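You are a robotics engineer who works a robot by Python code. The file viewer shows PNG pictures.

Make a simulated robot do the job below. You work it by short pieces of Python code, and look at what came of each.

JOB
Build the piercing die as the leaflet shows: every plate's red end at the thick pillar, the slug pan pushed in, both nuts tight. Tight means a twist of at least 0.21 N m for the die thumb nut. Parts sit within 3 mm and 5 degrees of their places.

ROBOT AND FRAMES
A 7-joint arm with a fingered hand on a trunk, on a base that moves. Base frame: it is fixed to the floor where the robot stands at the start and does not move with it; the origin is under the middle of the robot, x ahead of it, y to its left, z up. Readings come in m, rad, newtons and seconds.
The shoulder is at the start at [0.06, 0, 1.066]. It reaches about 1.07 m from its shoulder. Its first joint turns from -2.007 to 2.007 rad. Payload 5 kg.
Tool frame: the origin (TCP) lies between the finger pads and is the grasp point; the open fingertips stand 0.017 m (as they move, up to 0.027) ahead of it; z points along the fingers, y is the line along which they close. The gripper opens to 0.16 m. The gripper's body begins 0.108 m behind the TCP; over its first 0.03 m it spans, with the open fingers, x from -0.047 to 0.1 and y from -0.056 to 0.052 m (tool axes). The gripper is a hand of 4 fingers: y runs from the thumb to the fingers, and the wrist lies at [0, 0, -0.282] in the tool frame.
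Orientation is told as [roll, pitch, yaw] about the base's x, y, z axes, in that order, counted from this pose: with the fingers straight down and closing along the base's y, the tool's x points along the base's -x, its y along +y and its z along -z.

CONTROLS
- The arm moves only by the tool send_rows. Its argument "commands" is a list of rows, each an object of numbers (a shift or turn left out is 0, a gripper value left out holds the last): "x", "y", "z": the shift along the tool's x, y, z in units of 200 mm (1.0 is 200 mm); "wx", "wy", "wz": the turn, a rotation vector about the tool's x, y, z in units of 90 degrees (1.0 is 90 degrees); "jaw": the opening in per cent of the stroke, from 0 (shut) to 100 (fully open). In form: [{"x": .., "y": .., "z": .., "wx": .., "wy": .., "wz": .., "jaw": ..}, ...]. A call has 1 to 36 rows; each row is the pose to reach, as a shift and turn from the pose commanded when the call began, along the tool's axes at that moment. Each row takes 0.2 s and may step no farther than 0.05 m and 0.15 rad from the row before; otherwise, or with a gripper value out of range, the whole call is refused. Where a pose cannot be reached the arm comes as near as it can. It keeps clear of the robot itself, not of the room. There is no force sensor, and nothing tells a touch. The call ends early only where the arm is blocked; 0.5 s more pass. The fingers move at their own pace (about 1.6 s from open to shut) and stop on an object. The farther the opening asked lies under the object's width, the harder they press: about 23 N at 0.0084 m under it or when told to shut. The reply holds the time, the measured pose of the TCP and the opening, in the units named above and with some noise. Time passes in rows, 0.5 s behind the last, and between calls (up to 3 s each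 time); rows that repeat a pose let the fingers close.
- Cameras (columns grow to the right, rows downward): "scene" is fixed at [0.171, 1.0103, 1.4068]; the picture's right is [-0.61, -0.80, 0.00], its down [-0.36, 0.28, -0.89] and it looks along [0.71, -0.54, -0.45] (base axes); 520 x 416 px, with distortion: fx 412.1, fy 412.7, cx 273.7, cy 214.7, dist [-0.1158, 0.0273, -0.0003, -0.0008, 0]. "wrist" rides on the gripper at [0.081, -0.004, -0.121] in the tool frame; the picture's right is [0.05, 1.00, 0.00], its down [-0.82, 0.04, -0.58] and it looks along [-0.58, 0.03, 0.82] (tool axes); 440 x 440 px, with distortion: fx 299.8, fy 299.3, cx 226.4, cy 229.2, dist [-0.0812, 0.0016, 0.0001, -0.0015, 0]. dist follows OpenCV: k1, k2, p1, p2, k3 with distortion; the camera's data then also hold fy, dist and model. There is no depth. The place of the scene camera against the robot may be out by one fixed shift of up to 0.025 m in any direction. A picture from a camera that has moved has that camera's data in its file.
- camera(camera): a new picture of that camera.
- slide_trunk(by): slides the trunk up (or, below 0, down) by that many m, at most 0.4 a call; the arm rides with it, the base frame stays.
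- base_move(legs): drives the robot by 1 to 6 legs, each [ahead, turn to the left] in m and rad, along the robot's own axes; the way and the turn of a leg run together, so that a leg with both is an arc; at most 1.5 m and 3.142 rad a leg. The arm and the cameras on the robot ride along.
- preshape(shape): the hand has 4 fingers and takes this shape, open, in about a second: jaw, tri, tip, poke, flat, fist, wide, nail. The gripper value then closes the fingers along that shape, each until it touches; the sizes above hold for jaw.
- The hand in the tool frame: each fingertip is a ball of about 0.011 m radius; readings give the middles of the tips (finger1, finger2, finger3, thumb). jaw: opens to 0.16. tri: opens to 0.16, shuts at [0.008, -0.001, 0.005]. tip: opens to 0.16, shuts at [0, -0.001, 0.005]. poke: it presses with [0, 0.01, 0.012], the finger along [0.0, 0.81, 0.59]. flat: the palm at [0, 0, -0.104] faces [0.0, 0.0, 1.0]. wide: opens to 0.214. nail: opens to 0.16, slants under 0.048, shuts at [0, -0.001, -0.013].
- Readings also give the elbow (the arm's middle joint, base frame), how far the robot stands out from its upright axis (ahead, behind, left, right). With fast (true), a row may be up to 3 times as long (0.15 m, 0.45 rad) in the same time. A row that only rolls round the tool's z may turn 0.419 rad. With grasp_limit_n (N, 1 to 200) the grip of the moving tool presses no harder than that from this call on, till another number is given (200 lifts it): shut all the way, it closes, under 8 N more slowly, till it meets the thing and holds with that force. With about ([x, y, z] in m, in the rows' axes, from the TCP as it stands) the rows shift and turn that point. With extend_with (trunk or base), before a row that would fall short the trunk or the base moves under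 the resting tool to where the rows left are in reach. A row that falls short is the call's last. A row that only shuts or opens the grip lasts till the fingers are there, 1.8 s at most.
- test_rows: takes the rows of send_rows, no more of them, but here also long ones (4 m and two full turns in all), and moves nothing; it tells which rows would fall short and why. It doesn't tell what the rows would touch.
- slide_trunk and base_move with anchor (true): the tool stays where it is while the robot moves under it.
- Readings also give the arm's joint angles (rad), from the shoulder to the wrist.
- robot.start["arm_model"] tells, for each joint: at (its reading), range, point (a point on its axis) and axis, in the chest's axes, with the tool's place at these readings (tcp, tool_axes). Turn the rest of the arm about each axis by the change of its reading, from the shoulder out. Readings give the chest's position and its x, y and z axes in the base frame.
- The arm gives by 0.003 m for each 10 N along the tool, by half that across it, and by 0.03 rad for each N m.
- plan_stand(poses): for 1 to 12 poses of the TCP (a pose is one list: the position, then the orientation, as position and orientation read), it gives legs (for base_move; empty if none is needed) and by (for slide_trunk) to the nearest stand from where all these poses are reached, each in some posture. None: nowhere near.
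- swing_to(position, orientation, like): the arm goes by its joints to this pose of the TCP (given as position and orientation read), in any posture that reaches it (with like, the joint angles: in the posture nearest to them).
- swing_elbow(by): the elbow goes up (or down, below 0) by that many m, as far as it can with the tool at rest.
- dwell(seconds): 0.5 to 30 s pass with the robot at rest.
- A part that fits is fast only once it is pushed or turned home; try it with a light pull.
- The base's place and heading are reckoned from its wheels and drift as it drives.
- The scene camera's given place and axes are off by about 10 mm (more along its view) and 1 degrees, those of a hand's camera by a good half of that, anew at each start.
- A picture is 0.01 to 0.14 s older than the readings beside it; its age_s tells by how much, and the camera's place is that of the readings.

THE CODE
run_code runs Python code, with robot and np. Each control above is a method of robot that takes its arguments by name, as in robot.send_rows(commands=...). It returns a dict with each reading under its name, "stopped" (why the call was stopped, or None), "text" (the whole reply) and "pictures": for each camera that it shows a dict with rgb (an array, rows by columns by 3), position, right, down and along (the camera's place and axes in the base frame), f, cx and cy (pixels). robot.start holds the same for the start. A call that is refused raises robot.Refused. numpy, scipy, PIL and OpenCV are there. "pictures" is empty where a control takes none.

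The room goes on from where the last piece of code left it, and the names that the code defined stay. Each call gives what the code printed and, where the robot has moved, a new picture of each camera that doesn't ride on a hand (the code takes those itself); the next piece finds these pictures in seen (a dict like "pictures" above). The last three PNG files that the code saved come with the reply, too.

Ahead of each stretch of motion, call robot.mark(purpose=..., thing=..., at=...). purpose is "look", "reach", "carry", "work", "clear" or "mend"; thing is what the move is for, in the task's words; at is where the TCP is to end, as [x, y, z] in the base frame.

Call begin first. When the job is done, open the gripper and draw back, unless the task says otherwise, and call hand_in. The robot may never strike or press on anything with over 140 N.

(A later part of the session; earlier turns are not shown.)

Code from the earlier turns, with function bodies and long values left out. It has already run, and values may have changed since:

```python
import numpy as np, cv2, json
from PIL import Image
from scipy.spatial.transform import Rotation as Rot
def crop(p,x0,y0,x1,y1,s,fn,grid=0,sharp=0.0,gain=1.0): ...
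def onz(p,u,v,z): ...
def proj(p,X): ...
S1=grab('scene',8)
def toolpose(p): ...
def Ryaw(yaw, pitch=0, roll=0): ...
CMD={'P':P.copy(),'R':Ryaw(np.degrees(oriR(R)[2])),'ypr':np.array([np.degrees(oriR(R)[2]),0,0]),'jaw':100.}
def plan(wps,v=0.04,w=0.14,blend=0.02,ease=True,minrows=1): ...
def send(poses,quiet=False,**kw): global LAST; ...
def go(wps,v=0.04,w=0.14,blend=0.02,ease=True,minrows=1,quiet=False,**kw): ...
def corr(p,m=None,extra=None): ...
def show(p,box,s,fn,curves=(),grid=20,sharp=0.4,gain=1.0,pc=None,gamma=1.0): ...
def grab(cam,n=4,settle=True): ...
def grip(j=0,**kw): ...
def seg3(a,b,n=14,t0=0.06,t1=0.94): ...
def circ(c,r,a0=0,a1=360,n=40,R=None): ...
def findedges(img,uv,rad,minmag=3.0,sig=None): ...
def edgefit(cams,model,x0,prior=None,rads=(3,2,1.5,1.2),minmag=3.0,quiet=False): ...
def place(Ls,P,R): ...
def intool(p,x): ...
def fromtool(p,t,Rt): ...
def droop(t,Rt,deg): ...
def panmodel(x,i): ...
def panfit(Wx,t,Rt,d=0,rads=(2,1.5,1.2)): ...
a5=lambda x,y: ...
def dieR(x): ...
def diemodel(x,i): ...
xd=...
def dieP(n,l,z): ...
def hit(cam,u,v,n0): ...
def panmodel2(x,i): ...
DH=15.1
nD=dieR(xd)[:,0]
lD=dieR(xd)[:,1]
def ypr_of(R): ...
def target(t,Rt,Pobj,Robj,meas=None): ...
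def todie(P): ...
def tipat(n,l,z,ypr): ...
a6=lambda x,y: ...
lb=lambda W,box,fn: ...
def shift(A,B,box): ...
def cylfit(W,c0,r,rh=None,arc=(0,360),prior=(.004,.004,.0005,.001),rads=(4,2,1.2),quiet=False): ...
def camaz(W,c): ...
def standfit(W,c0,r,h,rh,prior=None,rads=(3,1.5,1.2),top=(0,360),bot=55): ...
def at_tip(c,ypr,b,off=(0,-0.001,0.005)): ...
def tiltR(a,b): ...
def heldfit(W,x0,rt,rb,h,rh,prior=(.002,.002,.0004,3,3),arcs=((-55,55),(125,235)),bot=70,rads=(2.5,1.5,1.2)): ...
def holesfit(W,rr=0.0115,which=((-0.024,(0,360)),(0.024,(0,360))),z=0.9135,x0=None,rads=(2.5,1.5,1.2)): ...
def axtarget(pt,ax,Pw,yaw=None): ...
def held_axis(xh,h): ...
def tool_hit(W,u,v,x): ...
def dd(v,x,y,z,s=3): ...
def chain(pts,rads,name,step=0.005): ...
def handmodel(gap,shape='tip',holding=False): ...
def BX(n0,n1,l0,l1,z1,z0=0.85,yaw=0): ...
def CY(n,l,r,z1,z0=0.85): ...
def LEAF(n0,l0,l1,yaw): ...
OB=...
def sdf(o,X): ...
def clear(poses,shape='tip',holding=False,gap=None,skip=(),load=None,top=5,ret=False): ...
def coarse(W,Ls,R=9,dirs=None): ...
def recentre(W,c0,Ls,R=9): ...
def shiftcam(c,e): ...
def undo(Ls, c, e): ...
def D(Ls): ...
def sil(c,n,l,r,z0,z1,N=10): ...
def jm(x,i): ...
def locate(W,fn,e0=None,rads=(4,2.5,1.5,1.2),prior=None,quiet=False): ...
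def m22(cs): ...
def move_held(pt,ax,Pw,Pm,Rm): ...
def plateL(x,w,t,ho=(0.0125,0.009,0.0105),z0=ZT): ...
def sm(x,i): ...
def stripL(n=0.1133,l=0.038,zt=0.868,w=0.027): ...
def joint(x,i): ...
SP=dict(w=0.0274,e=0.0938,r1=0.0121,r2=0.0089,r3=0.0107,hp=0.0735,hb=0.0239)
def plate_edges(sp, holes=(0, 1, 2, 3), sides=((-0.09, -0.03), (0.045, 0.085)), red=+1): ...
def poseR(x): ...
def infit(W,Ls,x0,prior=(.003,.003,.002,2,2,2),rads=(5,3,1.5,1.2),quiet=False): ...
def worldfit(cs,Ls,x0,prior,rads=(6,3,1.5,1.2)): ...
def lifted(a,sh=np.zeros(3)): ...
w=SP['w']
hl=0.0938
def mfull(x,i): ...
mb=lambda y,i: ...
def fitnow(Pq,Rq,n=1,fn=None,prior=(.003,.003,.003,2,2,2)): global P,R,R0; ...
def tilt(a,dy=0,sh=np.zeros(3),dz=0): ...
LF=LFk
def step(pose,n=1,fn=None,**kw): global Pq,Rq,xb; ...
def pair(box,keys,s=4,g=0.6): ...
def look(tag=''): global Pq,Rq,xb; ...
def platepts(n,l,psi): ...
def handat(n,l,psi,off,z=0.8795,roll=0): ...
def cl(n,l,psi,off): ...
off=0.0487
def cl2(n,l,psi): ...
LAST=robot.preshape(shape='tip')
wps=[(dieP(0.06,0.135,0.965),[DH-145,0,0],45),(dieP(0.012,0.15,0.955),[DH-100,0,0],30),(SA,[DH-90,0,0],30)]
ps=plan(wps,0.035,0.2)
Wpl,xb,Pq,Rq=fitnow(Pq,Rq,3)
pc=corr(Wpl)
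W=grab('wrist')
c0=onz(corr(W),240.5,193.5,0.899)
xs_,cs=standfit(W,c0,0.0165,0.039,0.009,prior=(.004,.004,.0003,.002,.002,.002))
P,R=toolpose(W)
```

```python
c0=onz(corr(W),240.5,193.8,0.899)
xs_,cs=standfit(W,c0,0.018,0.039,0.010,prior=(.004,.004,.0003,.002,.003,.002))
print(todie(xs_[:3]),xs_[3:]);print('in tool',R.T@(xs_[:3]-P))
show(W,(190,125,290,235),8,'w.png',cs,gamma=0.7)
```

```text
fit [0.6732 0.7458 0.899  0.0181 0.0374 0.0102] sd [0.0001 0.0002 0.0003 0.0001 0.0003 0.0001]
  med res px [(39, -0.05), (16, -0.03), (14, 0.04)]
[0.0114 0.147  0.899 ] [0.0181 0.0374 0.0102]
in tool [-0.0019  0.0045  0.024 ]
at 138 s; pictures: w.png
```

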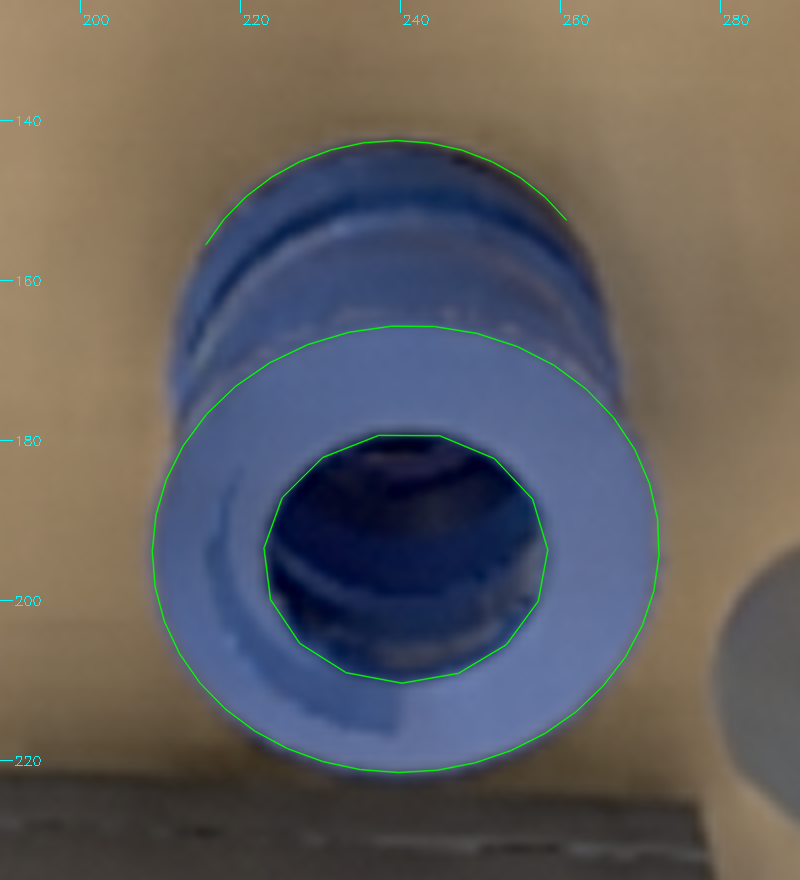

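```python
G=CMD['P']+CMD['R']@np.array([-0.0015,0.0055,0]);G[2]=0.890
go([(G+[0,0,0.022],None,30),(G,None,30)],v=0.012)
grip(0)
Ws1=grab('wrist',2,False)
K=G+lD*0.101
robot.mark(purpose='mend',thing='spring (out of the lane for the stripper plate)',at=K.tolist())
go([(G+[0,0,0.014],None,0),(K+[0,0,0.014],None,0),(K+[0,0,0.001],None,0)],v=0.03,blend=0.008)
Ws2=grab('wrist',2,False)
go([(K-[0,0,0.0045],None,0)],v=0.004)
Ws3=grab('wrist',2,False)
print(shift(Ws1,Ws2,(220,205,250,240)),shift(Ws2,Ws3,(220,205,250,240)))
Image.fromarray(np.hstack([crop(k,170,140,300,280,3,None,20,0.4,1.3) for k in(Ws1,Ws2,Ws3)])).save('w.png')
```

```text
t 139.7 cmd [0.6754 0.7455 0.89  ] [-74.9   0.    0. ] | err mm [-0.2 -0.9 -2.7] rot mrad [-0.4  0.3 -2.8] gap 0.0469
   q [-0.422, 0.798, 0.321, 1.56, -0.567, 0.972, 0.592] tips [[0.0298, 0.1251, -0.0149], [0.0002, 0.0342, 0.0073], [-0.0301, 0.1217, -0.0119], [0.0, -0.0368, 0.0036]] read-cam [2.1 1.5 1.4]
t 141.6 cmd [0.6754 0.7455 0.89  ] [-74.9   0.    0. ] | err mm [-0.3 -0.6 -3. ] rot mrad [-0.3  0.5 -3. ] gap 0.0341
   q [-0.422, 0.799, 0.321, 1.56, -0.567, 0.97, 0.593] tips [[0.03, 0.1028, 0.0027], [0.0005, 0.0258, 0.006], [-0.0297, 0.1006, 0.0025], [-0.0004, -0.0301, 0.003]] read-cam [2.2 1.4 1.4]
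t 143.3 cmd [0.6491 0.843  0.891 ] [-74.9   0.    0. ] | err mm [-0.7 -0.4  1.9] rot mrad [-1.  -0.3 -2.7] gap 0.034
   q [-0.592, 0.934, 0.3, 1.274, -0.602, 1.145, 0.616] tips [[0.0297, 0.0955, 0.0049], [0.0005, 0.0258, 0.006], [-0.0305, 0.0952, 0.0055], [-0.0004, -0.0301, 0.003]] read-cam [ 0.4 -0.8 -1.1]
t 144.1 cmd [0.6491 0.843  0.8855] [-74.9   0.    0. ] | err mm [-0.5 -0.4  1. ] rot mrad [ 0.5 -0.  -1.4] gap 0.0343
   q [-0.59, 0.939, 0.3, 1.279, -0.6, 1.129, 0.621] tips [[0.0297, 0.0955, 0.0049], [0.0005, 0.0258, 0.006], [-0.0305, 0.0952, 0.0055], [-0.0004, -0.0301, 0.003]] read-cam [ 1.2 -2.   2.3]
(array([-0.06, -0.14]), 0.972) (array([-0.07,  0.06]), 0.996)
at 144 s; pictures: scene, w.png
```

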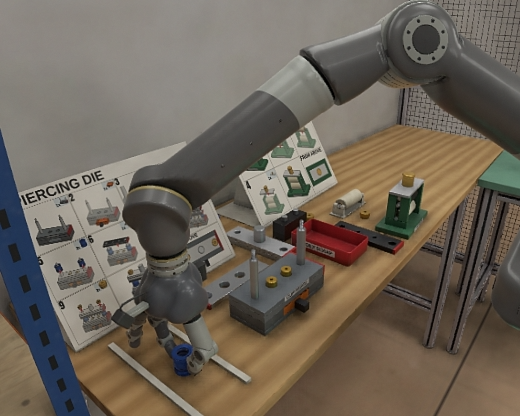

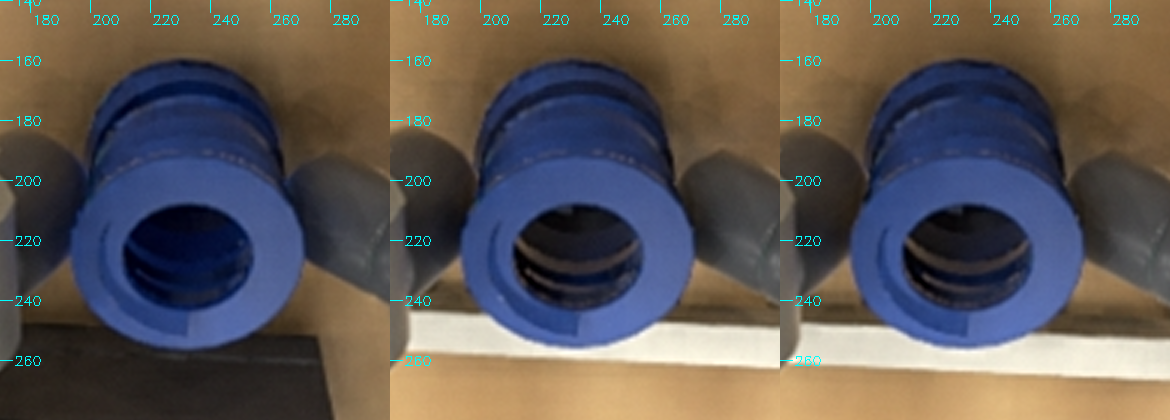

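```python
go([(CMD['P']-[0,0,0.0045],None,0)],v=0.003)
Ws4=grab('wrist',2,False)
print(shift(Ws3,Ws4,(220,205,250,240)),shift(Ws3,Ws4,(215,155,250,185)),shift(Ws3,Ws4,(175,235,200,262)))
Image.fromarray(np.hstack([crop(k,170,140,300,280,3,None,20,0.4,1.3) for k in(Ws3,Ws4)])).save('w.png')
```

```text
t 144.7 cmd [0.6491 0.843  0.881 ] [-74.9   0.    0. ] | err mm [ 0.1 -1.   4.6] rot mrad [ 2.3 -0.9 -2.7] gap 0.0343
   q [-0.592, 0.942, 0.298, 1.276, -0.6, 1.127, 0.623] tips [[0.0297, 0.0955, 0.0049], [-0.0008, 0.0257, 0.0064], [-0.0305, 0.0952, 0.0055], [-0.0004, -0.0301, 0.003]] read-cam [ 0.7 -0.6  2.9]
(array([-0.4 ,  0.54]), 0.984) (array([-0.43,  0.44]), 0.974) (array([-0.35,  0.89]), 0.998)
at 145 s; pictures: scene, w.png
```

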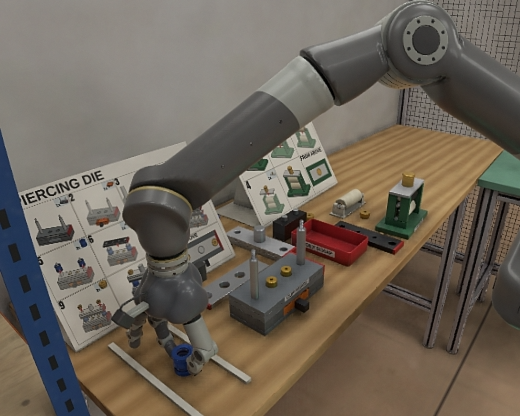

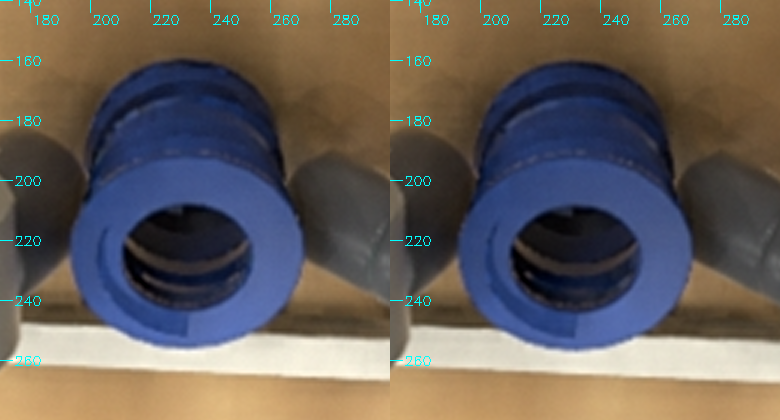

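```python
Pn,Rn=toolpose(Ws4);sp1=todie(Pn+Rn@np.array([0,-0.001,0]));print('spring1 at',sp1)
OB['spring1']=CY(sp1[0],sp1[1],0.018,0.898);OB['spring2']=CY(0.3336,-0.1375,0.018,0.898)
dp=Rq[:,0].copy();dp[2]=0;dp/=np.linalg.norm(dp);y0=np.degrees(np.arctan2(-dp[1],-dp[0]))-90
H0=Pq+dp*(0.0487-0.001);H0[2]=0.899
K=CMD['P'].copy()
wps=[(np.r_[K[:2],0.930],None,30),(dieP(0.045,0.185,0.94),[DH-135,0,0],16),(dieP(0.105,0.10,0.93),[y0+4,0,-2],16),(H0,[y0,0,-2],16)]
CMDs=dict(CMD);CMD['jaw']=30
ps=plan(wps,0.035,0.14);clear(ps[2:],'tip',skip=('bench',));CMD.update(CMDs)
robot.mark(purpose='clear',thing='spring',at=wps[0][0].tolist())
send([(K+[0,0,0.004],CMD['ypr'].copy(),0),(K+[0,0,0.005],CMD['ypr'].copy(),30),(K+[0,0,0.005],CMD['ypr'].copy(),30)],quiet=True)
print(LAST['finger_gap'],LAST['fingertips'])
```

```text
spring1 at [0.0123 0.2461 0.8856]
clear: [('strip', 11, 'f2', 12), ('spring1', 18, 'thumb', 0), ('die', 33, 'f3', 11), ('leaf1', 44, 'cam', 12), ('top', 49, 'f1', 12)] rows 13
0.0482 [[0.0301, 0.1109, -0.0037], [-0.0002, 0.0342, 0.006], [-0.0299, 0.1155, -0.0062], [0.0001, -0.0369, 0.0039]]
at 146 s; pictures: scene
```

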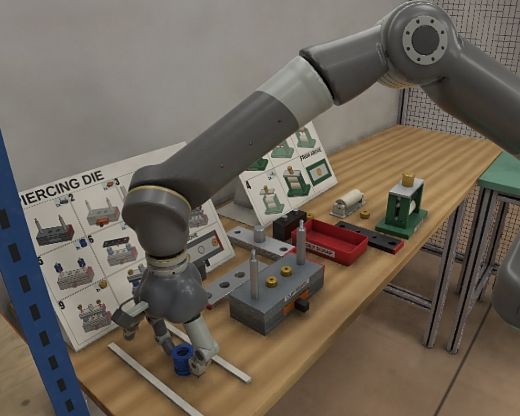

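```python
robot.mark(purpose='reach',thing='stripper plate',at=(H0-[0,0,0.02]).tolist())
go(wps,0.035,0.14,blend=0.012)
LFk=LF;LF=[LFk[i] for i in(0,1,2,3,4,5,6)]
Wa,xb,Pq,Rq=fitnow(Pq,Rq,3,'w.png');print('plate',todie(Pq));LF=LFk
Rt=R.T@Rq;print('holes in tool',xb[:3]+Rt[:,0]*0.0735,xb[:3]+Rt[:,0]*0.0239)
```

```text
t 149.4 cmd [0.7988 0.6956 0.899 ] [-165.1383    0.       -2.    ] | err mm [ 1.2  0.4 -0.6] rot mrad [0.1 5.4 3.4] gap 0.0254
   q [-0.443, 0.862, -0.009, 1.354, -0.236, 1.07, 1.676] tips [[0.0308, 0.1257, -0.0151], [0.0004, 0.0234, 0.0066], [-0.0306, 0.1252, -0.015], [0.0, -0.0261, 0.0043]] read-cam [ 2.3 -0.7  0.7]
fit [-0.0024  0.0488  0.0257  0.2251  0.0486  0.2118] sd [0.0001 0.     0.0002 0.304  0.1507 0.0845]
  med res px [(9, -0.14), (6, -0.15), (17, -0.08), (31, -0.19), (27, 0.01), (28, 0.12), None]
plate [0.1183 0.018  0.8709]
holes in tool [-0.0024 -0.0247  0.0284] [-0.0024  0.0249  0.0266]
at 149 s; pictures: scene, w.png
```

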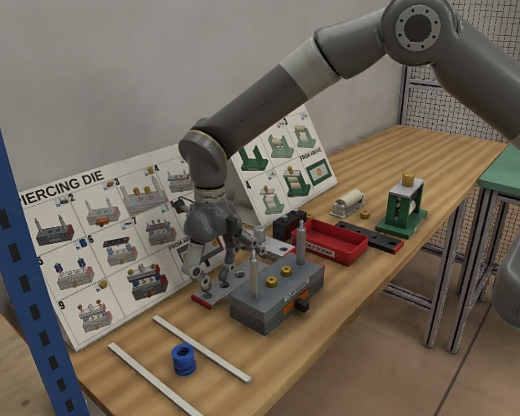

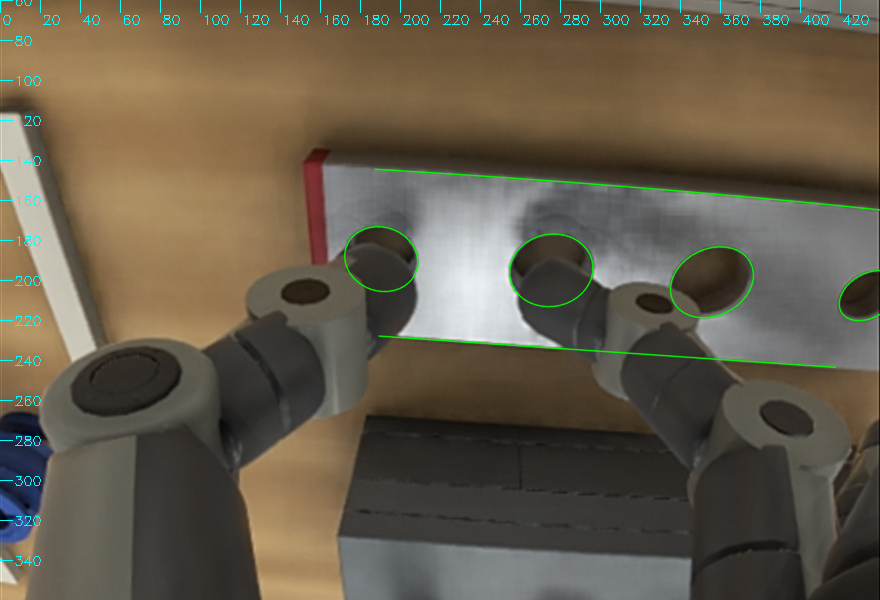

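```python
ft=np.array(LAST['fingertips']);mid_t=P+R@((ft[1]+ft[3])/2);mid_h=Pq+Rq[:,0]*0.0487
d=mid_h-mid_t;d[2]=0;print(d)
G=CMD['P']+d;G[2]=0.8788
go([(G+[0,0,0.011],None,16),(G,None,16)],v=0.007,blend=0.004)
LF=[LFk[i] for i in(0,1,2,3,6)]
Wa,xb,Pq,Rq=fitnow(Pq,Rq,3,'w.png');print('plate',todie(Pq))
Rt=R.T@Rq;print('holes in tool',xb[:3]+Rt[:,0]*0.0735,xb[:3]+Rt[:,0]*0.0239)
def cl2(n,l,psi):
    X,a=platepts(n,l,psi)
    ds=[(sdf(OB[k],X).min(),k) for k in('die','bat1','handle')]+[((0.187-X[:,0]).min(),'foot')]
    ds.append(((n+a[0]*0.0735)+0.162,'nose-edge'))
    Pp_,ypr=handat(n,l,psi,off,roll=-2)
    H,rr,nm=handmodel(0.026,'tip');Xh=(Pp_+H@Ryaw(*ypr).T-dieP(0,0,0))@dieR(xd)
    for k in('die','leaf1','pilL','handle','spring1'):
        d=sdf(OB[k],Xh)-rr;ds.append((d.min(),k+':'+nm[d.argmin()]))
    return sorted(ds)[:2]
KN=np.array([[0,0.1183,0.018],[10,0.114,0.043],[20,0.1085,0.065],[30,0.1016,0.0825],[40,0.0963,0.0941],[50,0.0906,0.1047],[60,0.0848,0.1153],[70,0.076,0.1265],[80,0.058,0.138],[87,0.025,0.146],[93,-0.015,0.147],[100,-0.048,0.140],[110,-0.071,0.1275],[120,-0.082,0.116],[130,-0.089,0.1055],[140,-0.096,0.097],[150,-0.103,0.089],[160,-0.110,0.081],[170,-0.116,0.074],[180,-0.120,0.068]])
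for k in KN: print(k,[(round(d*1e3,1),n) for d,n in cl2(k[1],k[2],k[0])])
```

```text
[-0.0024 -0.0014  0.    ]
t 150.9 cmd [0.7963 0.6942 0.8788] [-165.1383    0.       -2.    ] | err mm [ 0.2 -0.5  2.4] rot mrad [ 2.4  2.1 -1.3] gap 0.0255
   q [-0.433, 0.883, 0.009, 1.37, -0.236, 1.023, 1.702] tips [[0.0308, 0.1257, -0.0151], [0.0004, 0.0227, 0.0061], [-0.0306, 0.1252, -0.015], [-0.0001, -0.0258, 0.0039]] read-cam [ 1.9 -1.4 -0.1]
fit [-0.0008  0.0477  0.0088 -5.475   0.1744  2.6544] sd [0.0006 0.0006 0.001  0.5569 0.3417 0.2451]
  med res px [(6, -0.06), (7, 0.06), (3, 0.07), (32, 0.07), None]
plate [0.116  0.0172 0.8707]
holes in tool [-0.0045 -0.0257  0.0118] [-0.002   0.0238  0.0097]
[0.     0.1183 0.018 ] [(np.float64(32.4), 'die:f3'), (np.float64(35.7), 'leaf1:cam')]
[10.     0.114  0.043] [(np.float64(29.2), 'leaf1:f1'), (np.float64(29.7), 'foot')]
[20.      0.1085  0.065 ] [(np.float64(20.7), 'foot'), (np.float64(21.5), 'die')]
[30.      0.1016  0.0825] [(np.float64(14.2), 'die'), (np.float64(14.8), 'foot')]
[40.      0.0963  0.0941] [(np.float64(9.4), 'foot'), (np.float64(9.4), 'bat1')]
[50.      0.0906  0.1047] [(np.float64(6.9), 'foot'), (np.float64(7.0), 'bat1')]
[60.      0.0848  0.1153] [(np.float64(7.1), 'bat1'), (np.float64(7.2), 'die')]
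[70.      0.076   0.1265] [(np.float64(8.7), 'bat1'), (np.float64(9.5), 'die')]
[80.     0.058  0.138] [(np.float64(11.7), 'bat1'), (np.float64(13.7), 'die')]
[87.     0.025  0.146] [(np.float64(14.7), 'bat1'), (np.float64(16.6), 'pilL:palm')]
[93.    -0.015  0.147] [(np.float64(9.4), 'die:f3'), (np.float64(13.7), 'bat1')]
[100.     -0.048   0.14 ] [(np.float64(9.5), 'die:f3'), (np.float64(9.7), 'bat1')]
[110.      -0.071    0.1275] [(np.float64(7.1), 'die:f3'), (np.float64(7.7), 'bat1')]
[120.     -0.082   0.116] [(np.float64(5.9), 'die:f3'), (np.float64(6.4), 'bat1')]
[130.      -0.089    0.1055] [(np.float64(5.4), 'die:f3'), (np.float64(6.2), 'bat1')]
[140.     -0.096   0.097] [(np.float64(6.3), 'die:f3'), (np.float64(6.5), 'bat1')]
[150.     -0.103   0.089] [(np.float64(9.1), 'bat1'), (np.float64(9.2), 'die:f3')]
[160.     -0.11    0.081] [(np.float64(16.8), 'die:f3'), (np.float64(16.9), 'bat1')]
[170.     -0.116   0.074] [(np.float64(26.4), 'handle'), (np.float64(27.2), 'die:f3')]
[180.     -0.12    0.068] [(np.float64(19.6), 'handle'), (np.float64(31.2), 'bat1')]
at 151 s; pictures: scene, w.png
```

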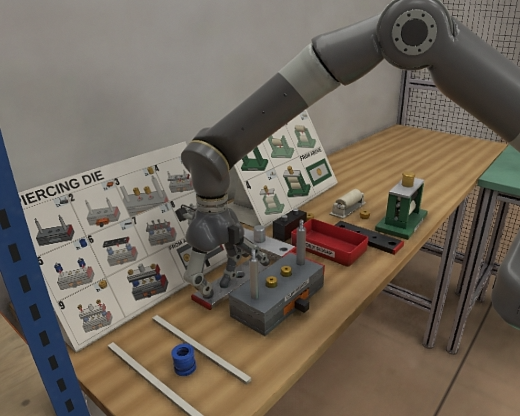

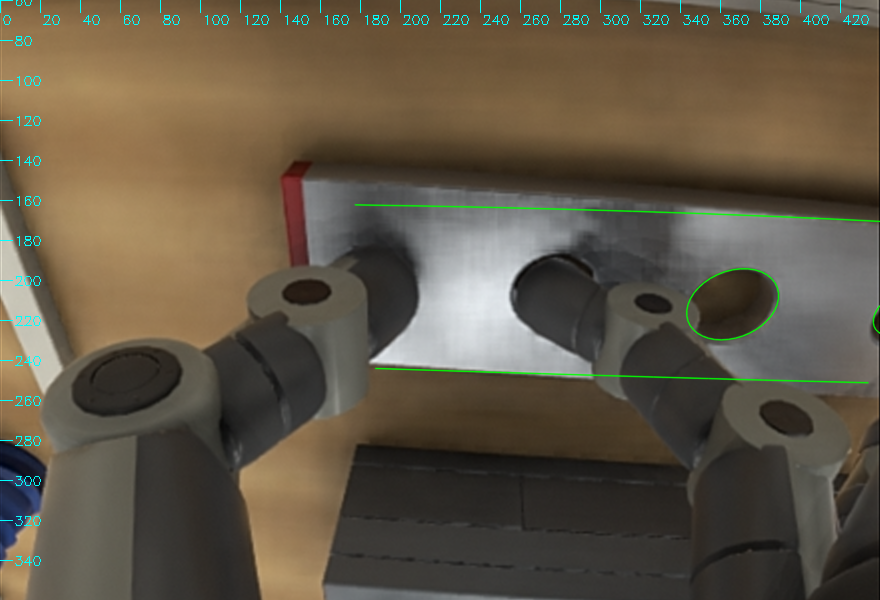

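```python
LD=[seg3([-0.06,-w,0],[0.085,-w,0],24),seg3([0.015,w,0],[0.07,w,0],12),circ([-SP['hb'],0,0],SP['r1']),seg3([hl,-0.024,0],[hl,0.008,0],8)]
def flatfit(W,Ls,n,l,psi,z=0.871,fn=None,rads=(7,4,2.5,1.5,1.2),prior=(.004,.004,4,.0015),quiet=True):
    def m(x,i): return place(Ls,dieP(x[0],x[1],x[3]),Rot.from_euler('z',DH+90+x[2],degrees=True).as_matrix())
    x=edgefit([corr(W)],m,[n,l,psi,z],prior=prior,rads=rads,quiet=quiet)
    if fn: show(W,(0,0,440,440),2,fn,m(x,0)+[np.array([dieP(-0.142,l,0.86) for l in np.linspace(-0.05,0.25,30)])]*(n<-0.02))
    return x
def drv(n,l,psi,fn='w.png'):
    W=grab('wrist',2,False);P,R=toolpose(W)
    x=flatfit(W,LD,n,l,psi,fn=fn)
    a=Rot.from_euler('z',DH+90+x[2],degrees=True).apply([1,0,0]);c=dieP(x[0],x[1],x[3])
    print('plate',np.round(x,4),'holes in tool',np.round(R.T@(c+a*0.0735-P),4),np.round(R.T@(c+a*0.0239-P),4),[(round(d*1e3,1),k) for d,k in cl2(*x[:3])])
    return x
x=drv(0.1183,0.018,-0.2)
```

```text
plate [ 0.1172  0.0175 -0.3465  0.8719] holes in tool [ 0.0005 -0.0261  0.0103] [0.0004 0.0235 0.0084] [(np.float64(30.9), 'die:f3'), (np.float64(36.4), 'leaf1:cam')]
at 151 s; pictures: w.png
```

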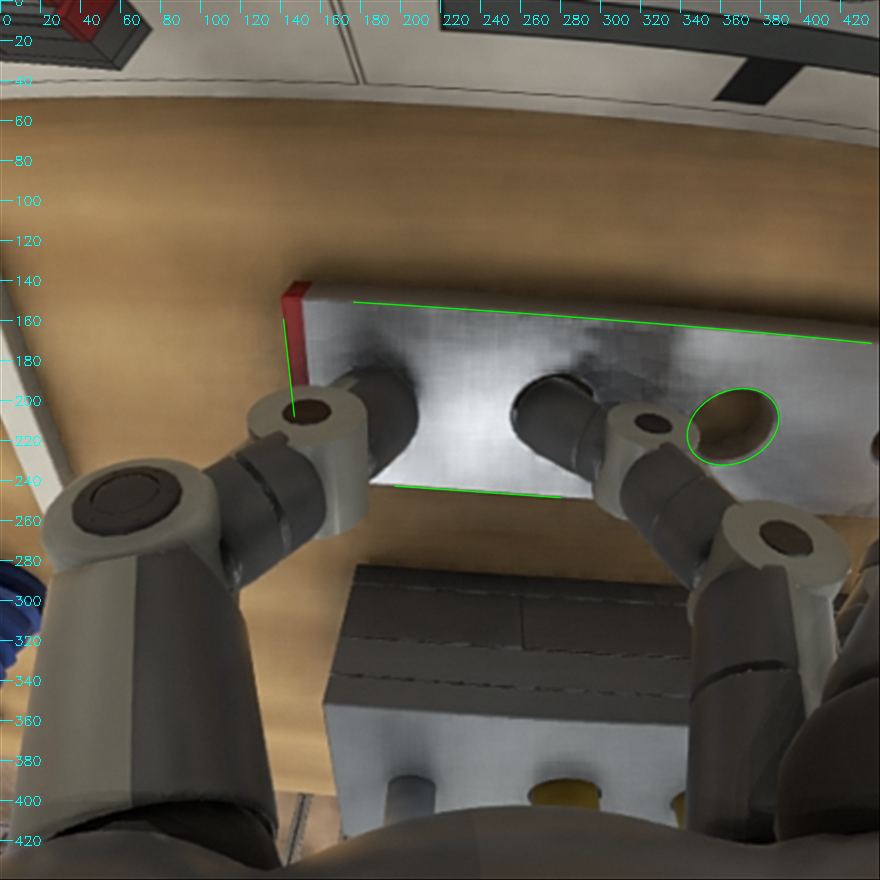

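```python
OFFC=np.zeros(3);ZC=0.8786;DPSI=0.0
def dpose(k):
    psi,n,l=k;a=Rot.from_euler('z',DH+90+psi,degrees=True).apply([1,0,0])
    p=dieP(n,l,ZC)+a*0.0476+OFFC
    return (p,[DH-180+psi+DPSI,0,-2],16)
print(dpose(np.r_[x[2],x[:2]]),CMD['P'],CMD['ypr'])
robot.mark(purpose='carry',thing='stripper plate (slide it to the bench edge)',at=dpose(KN[-1])[0].tolist())
go([dpose(k) for k in KN[1:4]]+[dpose((KN[3]+KN[4])/2)],v=0.016,w=0.1,blend=0.01)
x=drv(*((KN[3]+KN[4])/2)[[1,2,0]])
```

```text
(array([0.7968, 0.6944, 0.8786]), [np.float64(-165.24654838411908), 0, -2], 16) [0.7963 0.6942 0.8788] [-165.1383    0.       -2.    ]
t 153.0 cmd [0.7364 0.7425 0.8786] [-129.9    0.    -2. ] | err mm [ 2.  -0.6  3.1] rot mrad [ 2.9  2.5 -7. ] gap 0.0259
   q [-0.463, 0.871, 0.138, 1.398, -0.361, 1.026, 1.285] tips [[0.0308, 0.1257, -0.0151], [0.0004, 0.0227, 0.0061], [-0.0306, 0.1252, -0.015], [-0.0004, -0.026, 0.0041]] read-cam [ 2.2 -1.9  0. ]
Traceback (most recent call last):
  File "code107", line 9, in <module>
    x=drv(*((KN[3]+KN[4])/2)[[1,2,0]])
  File "code106", line 9, in drv
    x=flatfit(W,LD,n,l,psi,fn=fn)
  File "code106", line 5, in flatfit
    if fn: show(W,(0,0,440,440),2,fn,m(x,0)+[np.array([dieP(-0.142,l,0.86) for l in np.linspace(-0.05,0.25,30)])]*(n<-0.02))
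                                            ~~~~~~~~~~~~~~~~~~~~~~~~~~~~~~~~~~~~~~~~~~~~~~~~~~~~~~~~~~~~~~~~~~~~~^^~~~~~~~~
TypeError: can't multiply sequence by non-int of type 'numpy.bool'
at 153 s; pictures: scene
```

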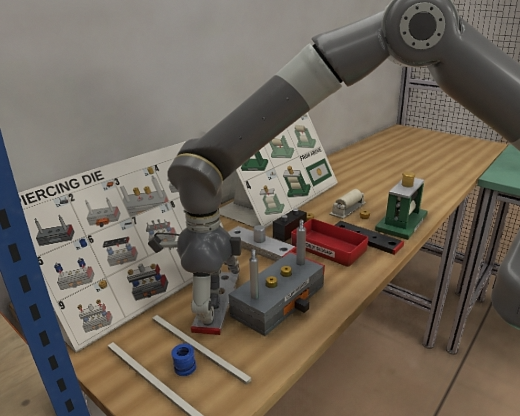

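```python
def flatfit(W,Ls,n,l,psi,z=0.871,fn=None,rads=(7,4,2.5,1.5,1.2),prior=(.004,.004,4,.0015),quiet=True):
    def m(x,i): return place(Ls,dieP(x[0],x[1],x[3]),Rot.from_euler('z',DH+90+x[2],degrees=True).as_matrix())
    x=edgefit([corr(W)],m,[n,l,psi,z],prior=prior,rads=rads,quiet=quiet)
    ex=[(np.array([dieP(-0.142,l_,0.86) for l_ in np.linspace(l-0.12,l+0.1,30)]),(255,255,0))] if n<-0.02 else []
    if fn: show(W,(0,0,440,440),2,fn,m(x,0)+ex)
    return x
x=drv(0.100,0.088,33)
```

```text
plate [ 0.0968  0.0861 32.1186  0.8702] holes in tool [-0.0004 -0.0267  0.0125] [-0.0025  0.0228  0.0106] [(np.float64(10.4), 'die'), (np.float64(12.9), 'bat1')]
at 153 s; pictures: w.png
```

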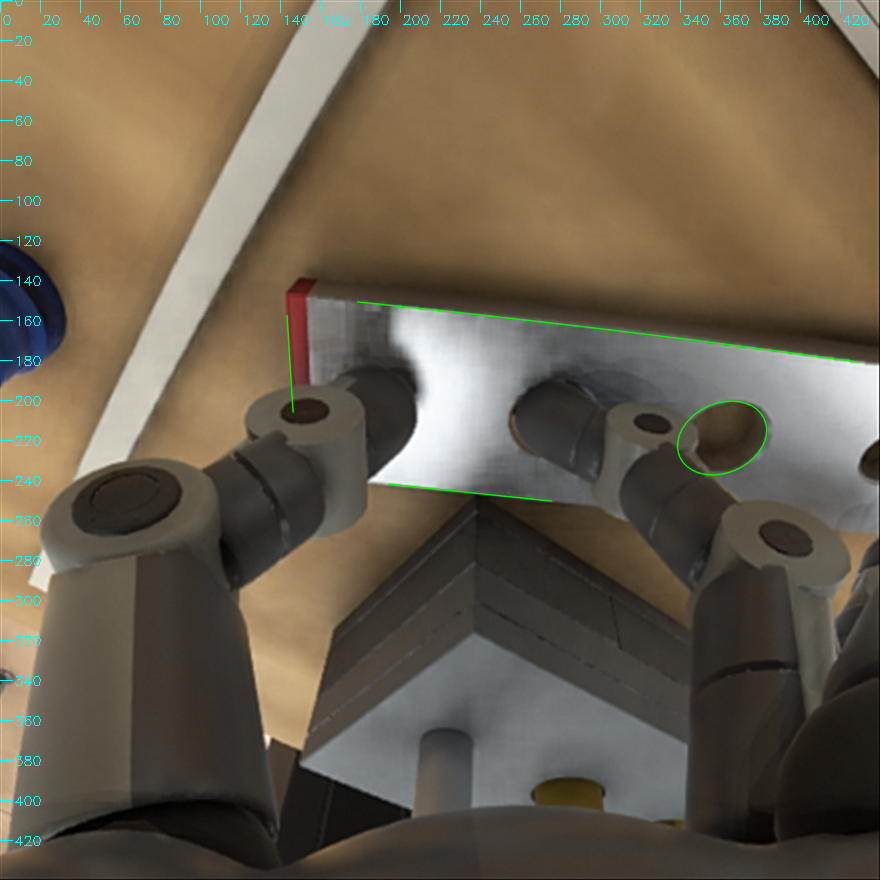

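```python
W=grab('wrist',2,False);pc=corr(W)
print(todie(onz(pc,238,316,0.9135)),todie(onz(pc,130,90,0.864)),todie(onz(pc,66,230,0.864)),todie(onz(pc,415,0,0.86)))
DPSI=2.5;ZC=0.8778;OFFC=lD*0.001
go([dpose(k) for k in KN[4:8]],v=0.012,w=0.09,blend=0.01)
x=drv(*KN[7][[1,2,0]])
```

```text
[0.045  0.0995 0.9135] [0.0877 0.1987 0.864 ] [-0.0108  0.1937  0.864 ] [0.1925 0.125  0.86  ]
t 155.3 cmd [0.6931 0.7479 0.8778] [-92.4   0.   -2. ] | err mm [ 3.6 -0.4  5.4] rot mrad [ 2.1 -7.  -7.4] gap 0.0244
   q [-0.421, 0.845, 0.284, 1.487, -0.513, 1.007, 0.808] tips [[0.0308, 0.1257, -0.0151], [-0.0002, 0.0229, 0.0072], [-0.0306, 0.1252, -0.015], [0.0005, -0.0259, 0.0033]] read-cam [ 0.7 -2.1 -1. ]
plate [ 0.0764  0.1258 71.7954  0.8689] holes in tool [-0.0027 -0.0282  0.0151] [-0.0029  0.0214  0.0137] [(np.float64(8.5), 'die'), (np.float64(11.8), 'bat1')]
at 155 s; pictures: scene, w.png
```

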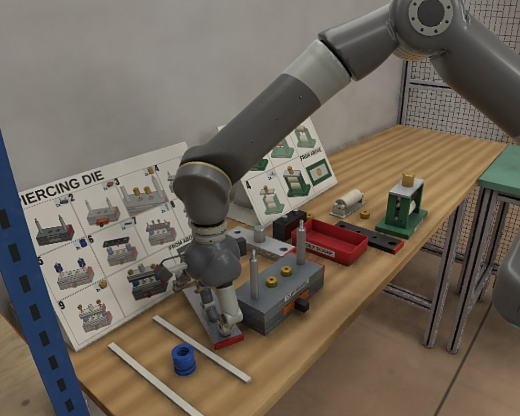

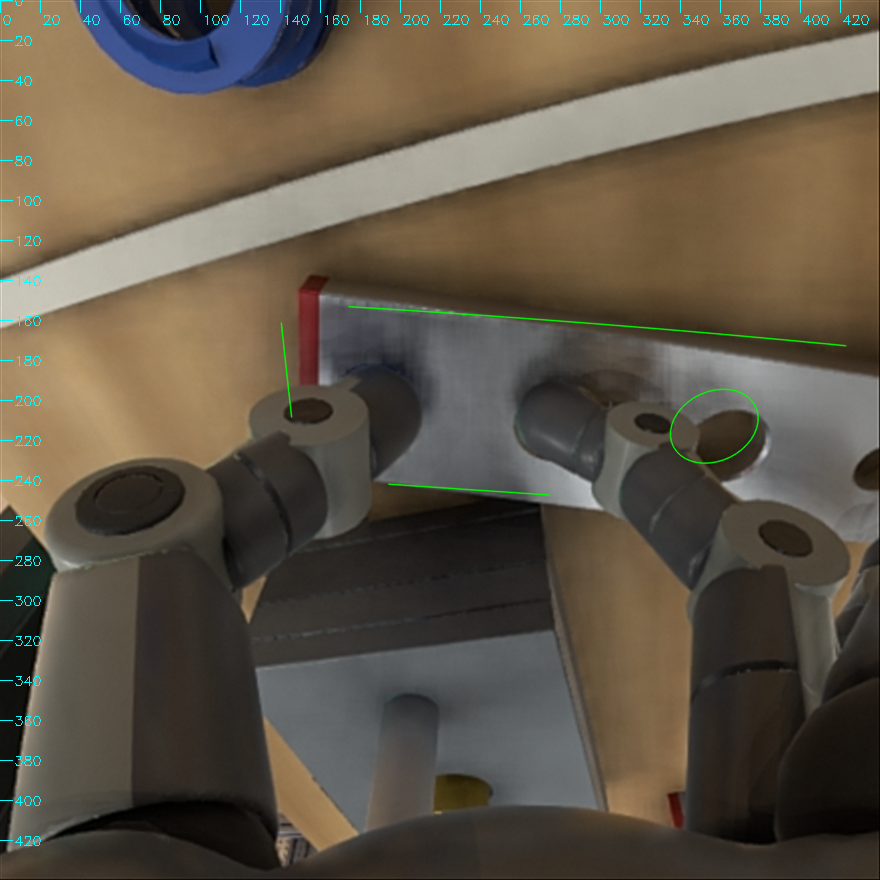

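```python
W=grab('wrist',3,False);pc=corr(W);P,R=toolpose(W)
h3=todie(onz(pc,360,222,0.871));e1=todie(onz(pc,160,146,0.871));e2=todie(onz(pc,420,185,0.871))
psi=np.degrees(np.arctan2(-(e1-e2)[0],(e1-e2)[1]));a=np.array([-np.sin(np.radians(psi)),np.cos(np.radians(psi))]);c=h3[:2]+a*0.0239;print(psi,c)
x=drv(c[0],c[1],psi)
S=grab('scene',3,False);show(S,(150,230,290,370),6,'a.png')
```

```text
67.4859458725623 [0.0781 0.123 ]
plate [ 0.0794  0.1225 67.3449  0.8724] holes in tool [ 0.0008 -0.0242  0.0115] [-0.0033  0.0252  0.0102] [(np.float64(8.0), 'die'), (np.float64(9.1), 'bat1')]
at 155 s; pictures: w.png, a.png
```

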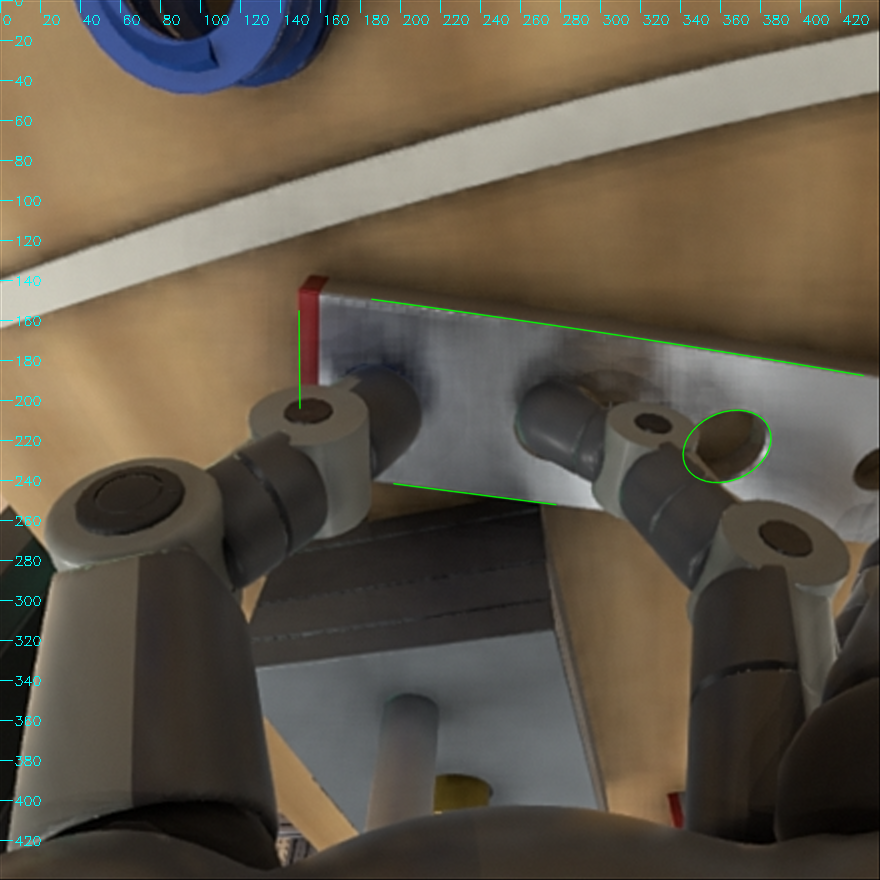

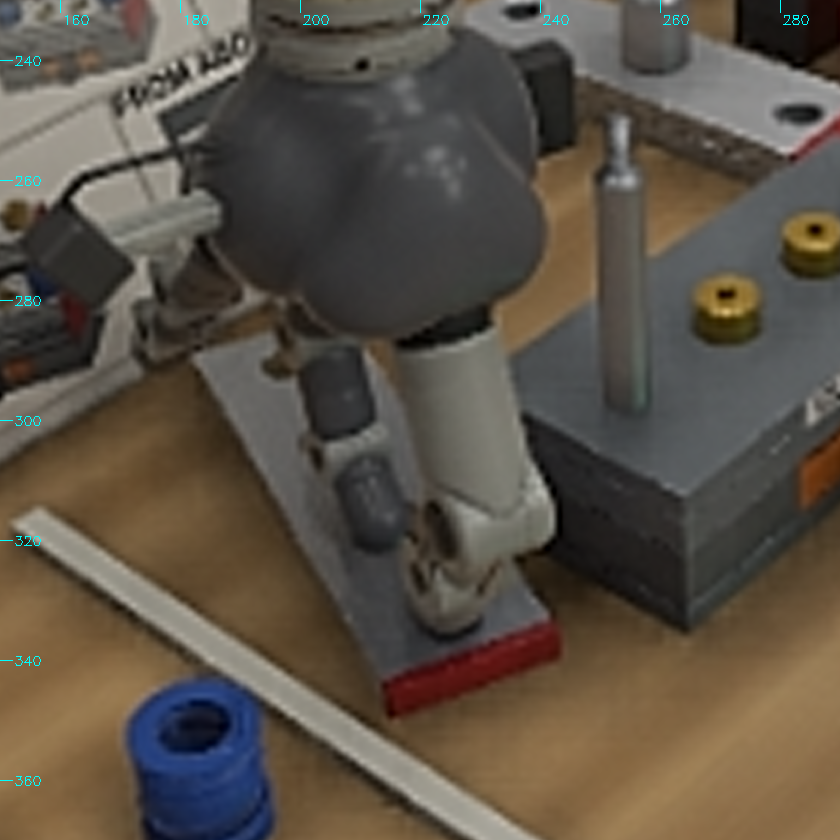

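```python
DPSI=2.0;ZC=0.8785;OFFC=np.zeros(3)
go([dpose(k) for k in KN[8:12]],v=0.018,w=0.07,blend=0.015)
def drv2(n,l,psi):
    best=None
    W=grab('wrist',2,False);P,R=toolpose(W)
    # start from the hand: nose holes under the tips, try several lags
    for lag in(0,-3,-6):
        ps_=ypr_of(R)[0]-DH+180+lag;a=np.array([-np.sin(np.radians(ps_)),np.cos(np.radians(ps_))]);c=todie(P)[:2]-a*0.0475
        x=flatfit(W,LD,c[0],c[1],ps_,z=0.8715,rads=(5,3,1.5,1.2))
        Ls=place(LD,dieP(x[0],x[1],x[3]),Rot.from_euler('z',DH+90+x[2],degrees=True).as_matrix());pc=corr(W)
        sc_=sum(findedges(pc['rgb'],proj(pc,L),1.2,3.0)[2].sum() for L in Ls)
        if best is None or sc_>best[0]: best=(sc_,x)
    return drv(*best[1][:3])
x=drv2(*KN[11][[1,2,0]])
```

```text
t 157.8 cmd [0.5745 0.7034 0.8785] [-62.9   0.   -2. ] | err mm [1.8 0.4 2.2] rot mrad [6.5 0.6 0.3] gap 0.0266
   q [-0.41, 0.668, 0.403, 1.876, -0.562, 0.808, 0.581] tips [[0.0307, 0.125, -0.0149], [-0.0002, 0.0236, 0.0069], [-0.0306, 0.1252, -0.015], [0.0005, -0.0259, 0.0033]] read-cam [ 0.8 -1.5  0.2]
plate [ -0.046    0.1416 101.2016   0.8712] holes in tool [ 0.0009 -0.025   0.0104] [0.0002 0.0245 0.0088] [(np.float64(6.3), 'bat1'), (np.float64(12.2), 'die:f3')]
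at 158 s; pictures: scene, w.png
```

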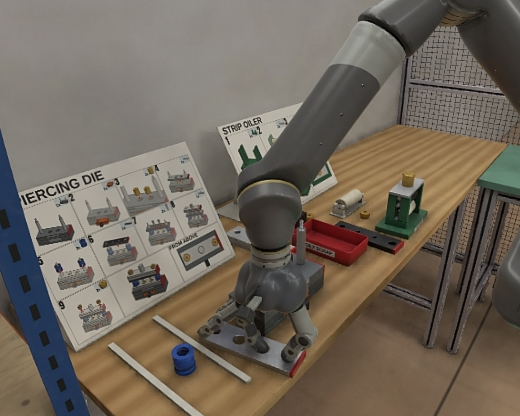

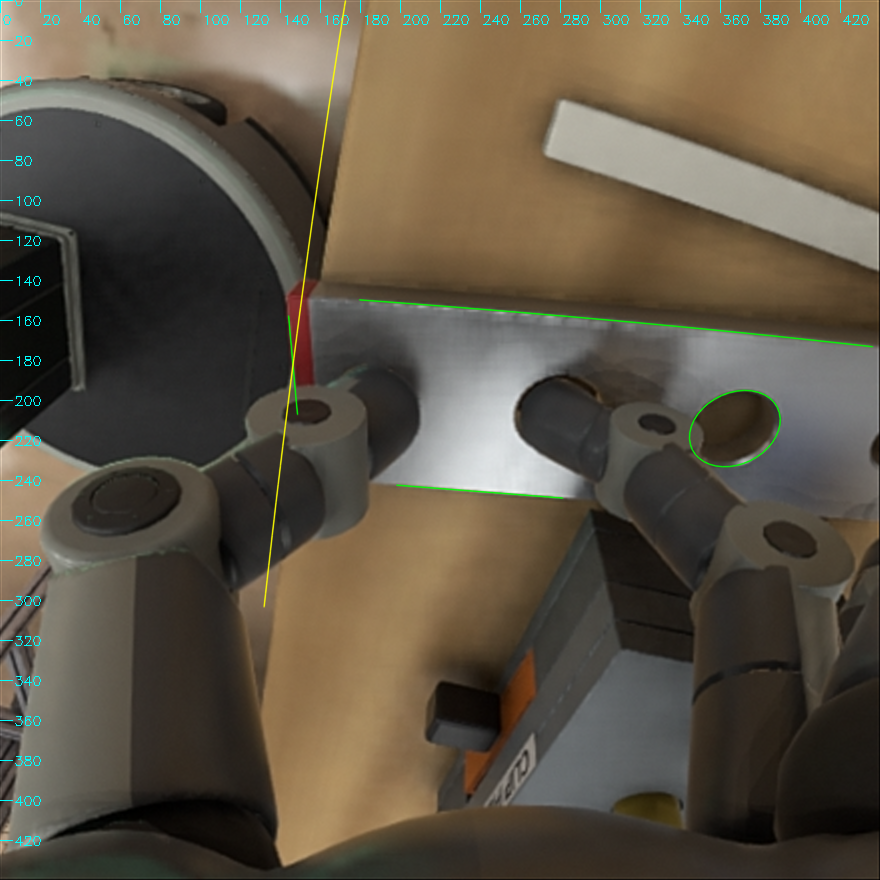

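```python
W=grab('wrist',3,False);pc=corr(W);P,R=toolpose(W)
me=lambda y,i:[np.array([dieP(y[0]+y[1]*(l_-0.15),l_,0.861) for l_ in np.linspace(0.172,0.215,14)]),np.array([dieP(y[0]+y[1]*(l_-0.15),l_,0.861) for l_ in np.linspace(-0.01,0.05,10)])]
ye=edgefit([pc],me,[-0.1375,0],prior=(.01,.05),rads=(5,3,1.5))
print('die top corner',todie(onz(pc,309,324,0.9145)),'bottom',todie(onz(pc,297,255,0.861)),'batten',todie(onz(pc,272,77,0.865)),todie(onz(pc,439,135,0.865)),'handle',todie(onz(pc,214,366,0.885)),todie(onz(pc,214,354,0.885)))
show(W,(80,0,440,440),2,'w.png',me(ye,0))
```

```text
fit [-0.1376 -0.    ] sd [0.     0.0006]
  med res px [(13, 0.02), (10, -0.01)]
die top corner [-0.0452  0.1019  0.9145] bottom [-0.0433  0.1021  0.861 ] batten [-0.0936  0.1951  0.865 ] [-0.007   0.1949  0.865 ] handle [-0.071   0.0004  0.885 ] [-0.0748  0.0161  0.885 ]
at 158 s; pictures: w.png
```

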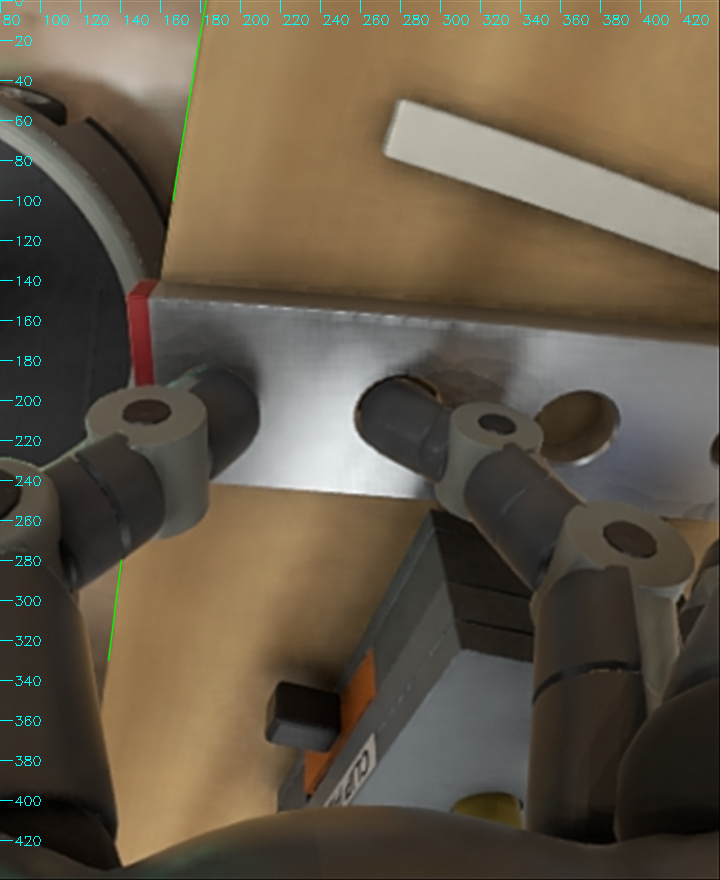

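```python
NE=-0.138
DPSI=3.0;ZC=0.8785;OFFC=nD*(-0.001)
go([dpose(k) for k in KN[12:16]],v=0.012,w=0.09,blend=0.01)
x=drv2(*KN[15][[1,2,0]])
```

```text
t 160.3 cmd [0.5614 0.6262 0.8785] [-21.9   0.   -2. ] | err mm [0.5 1.6 2.2] rot mrad [ 0.7 -0.6 -4.7] gap 0.0259
   q [-0.206, 0.586, 0.56, 2.101, -0.723, 0.735, 0.016] tips [[0.03, 0.1256, -0.0153], [0.0, 0.023, 0.0061], [-0.0303, 0.1186, -0.0107], [0.0007, -0.026, 0.0037]] read-cam [-0.5  0.4  2. ]
plate [ -0.0981   0.0983 141.3274   0.8714] holes in tool [ 0.0011 -0.0268  0.0102] [-0.0001  0.0227  0.0085] [(np.float64(4.3), 'bat1'), (np.float64(8.6), 'die:f3')]
at 160 s; pictures: scene, w.png
```

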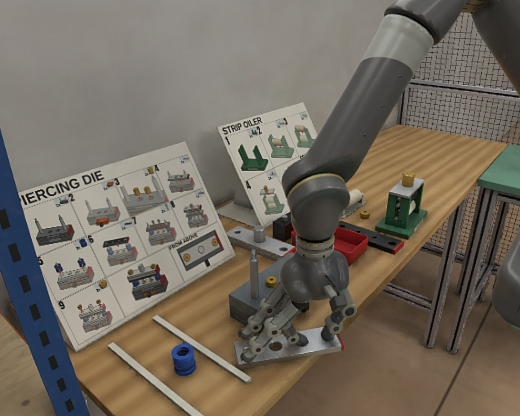

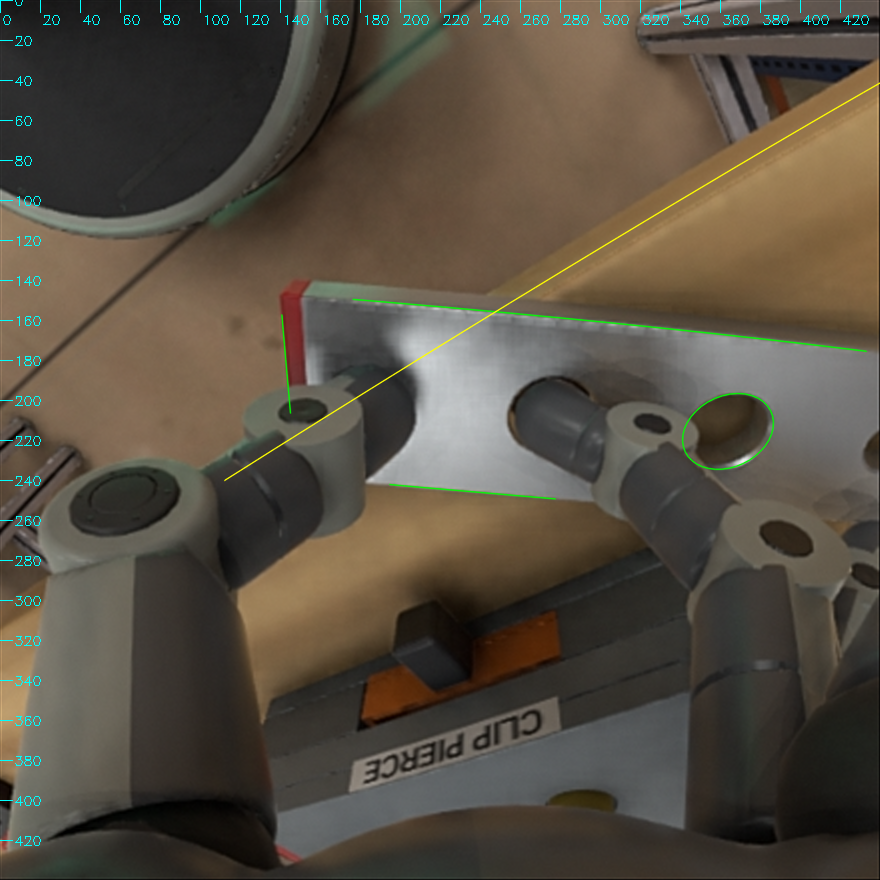

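```python
DPSI=2.5;OFFC=-lD*0.0015
KE=np.array([[150,-0.103,0.088],[160,-0.110,0.080],[170,-0.116,0.073],[178,-0.1195,0.068]])
go([dpose(k) for k in KE],v=0.012,w=0.09,blend=0.01)
x=drv2(*KE[-1][[1,2,0]])
S=grab('scene',3,False);print('die',shift(S1,S,(228,300,262,332)) )
```

```text
t 162.5 cmd [0.5785 0.5877 0.8785] [15.6  0.  -2. ] | err mm [-0.5  1.6  3.9] rot mrad [ 5.9 -1.9 -7.9] gap 0.0249
   q [-0.035, 0.574, 0.663, 2.176, -0.855, 0.719, -0.578] tips [[0.03, 0.1256, -0.0153], [0.0003, 0.0223, 0.0058], [-0.0303, 0.1186, -0.0107], [0.0001, -0.0245, 0.0034]] read-cam [ 2.4 -1.2  0.8]
plate [ -0.1151   0.0674 175.7588   0.87  ] holes in tool [-0.0006 -0.0261  0.0132] [-0.0043  0.0234  0.0117] [(np.float64(19.0), 'handle'), (np.float64(29.2), 'die:f3')]
die (array([0.59, 0.36]), 0.867)
at 163 s; pictures: scene, w.png
```

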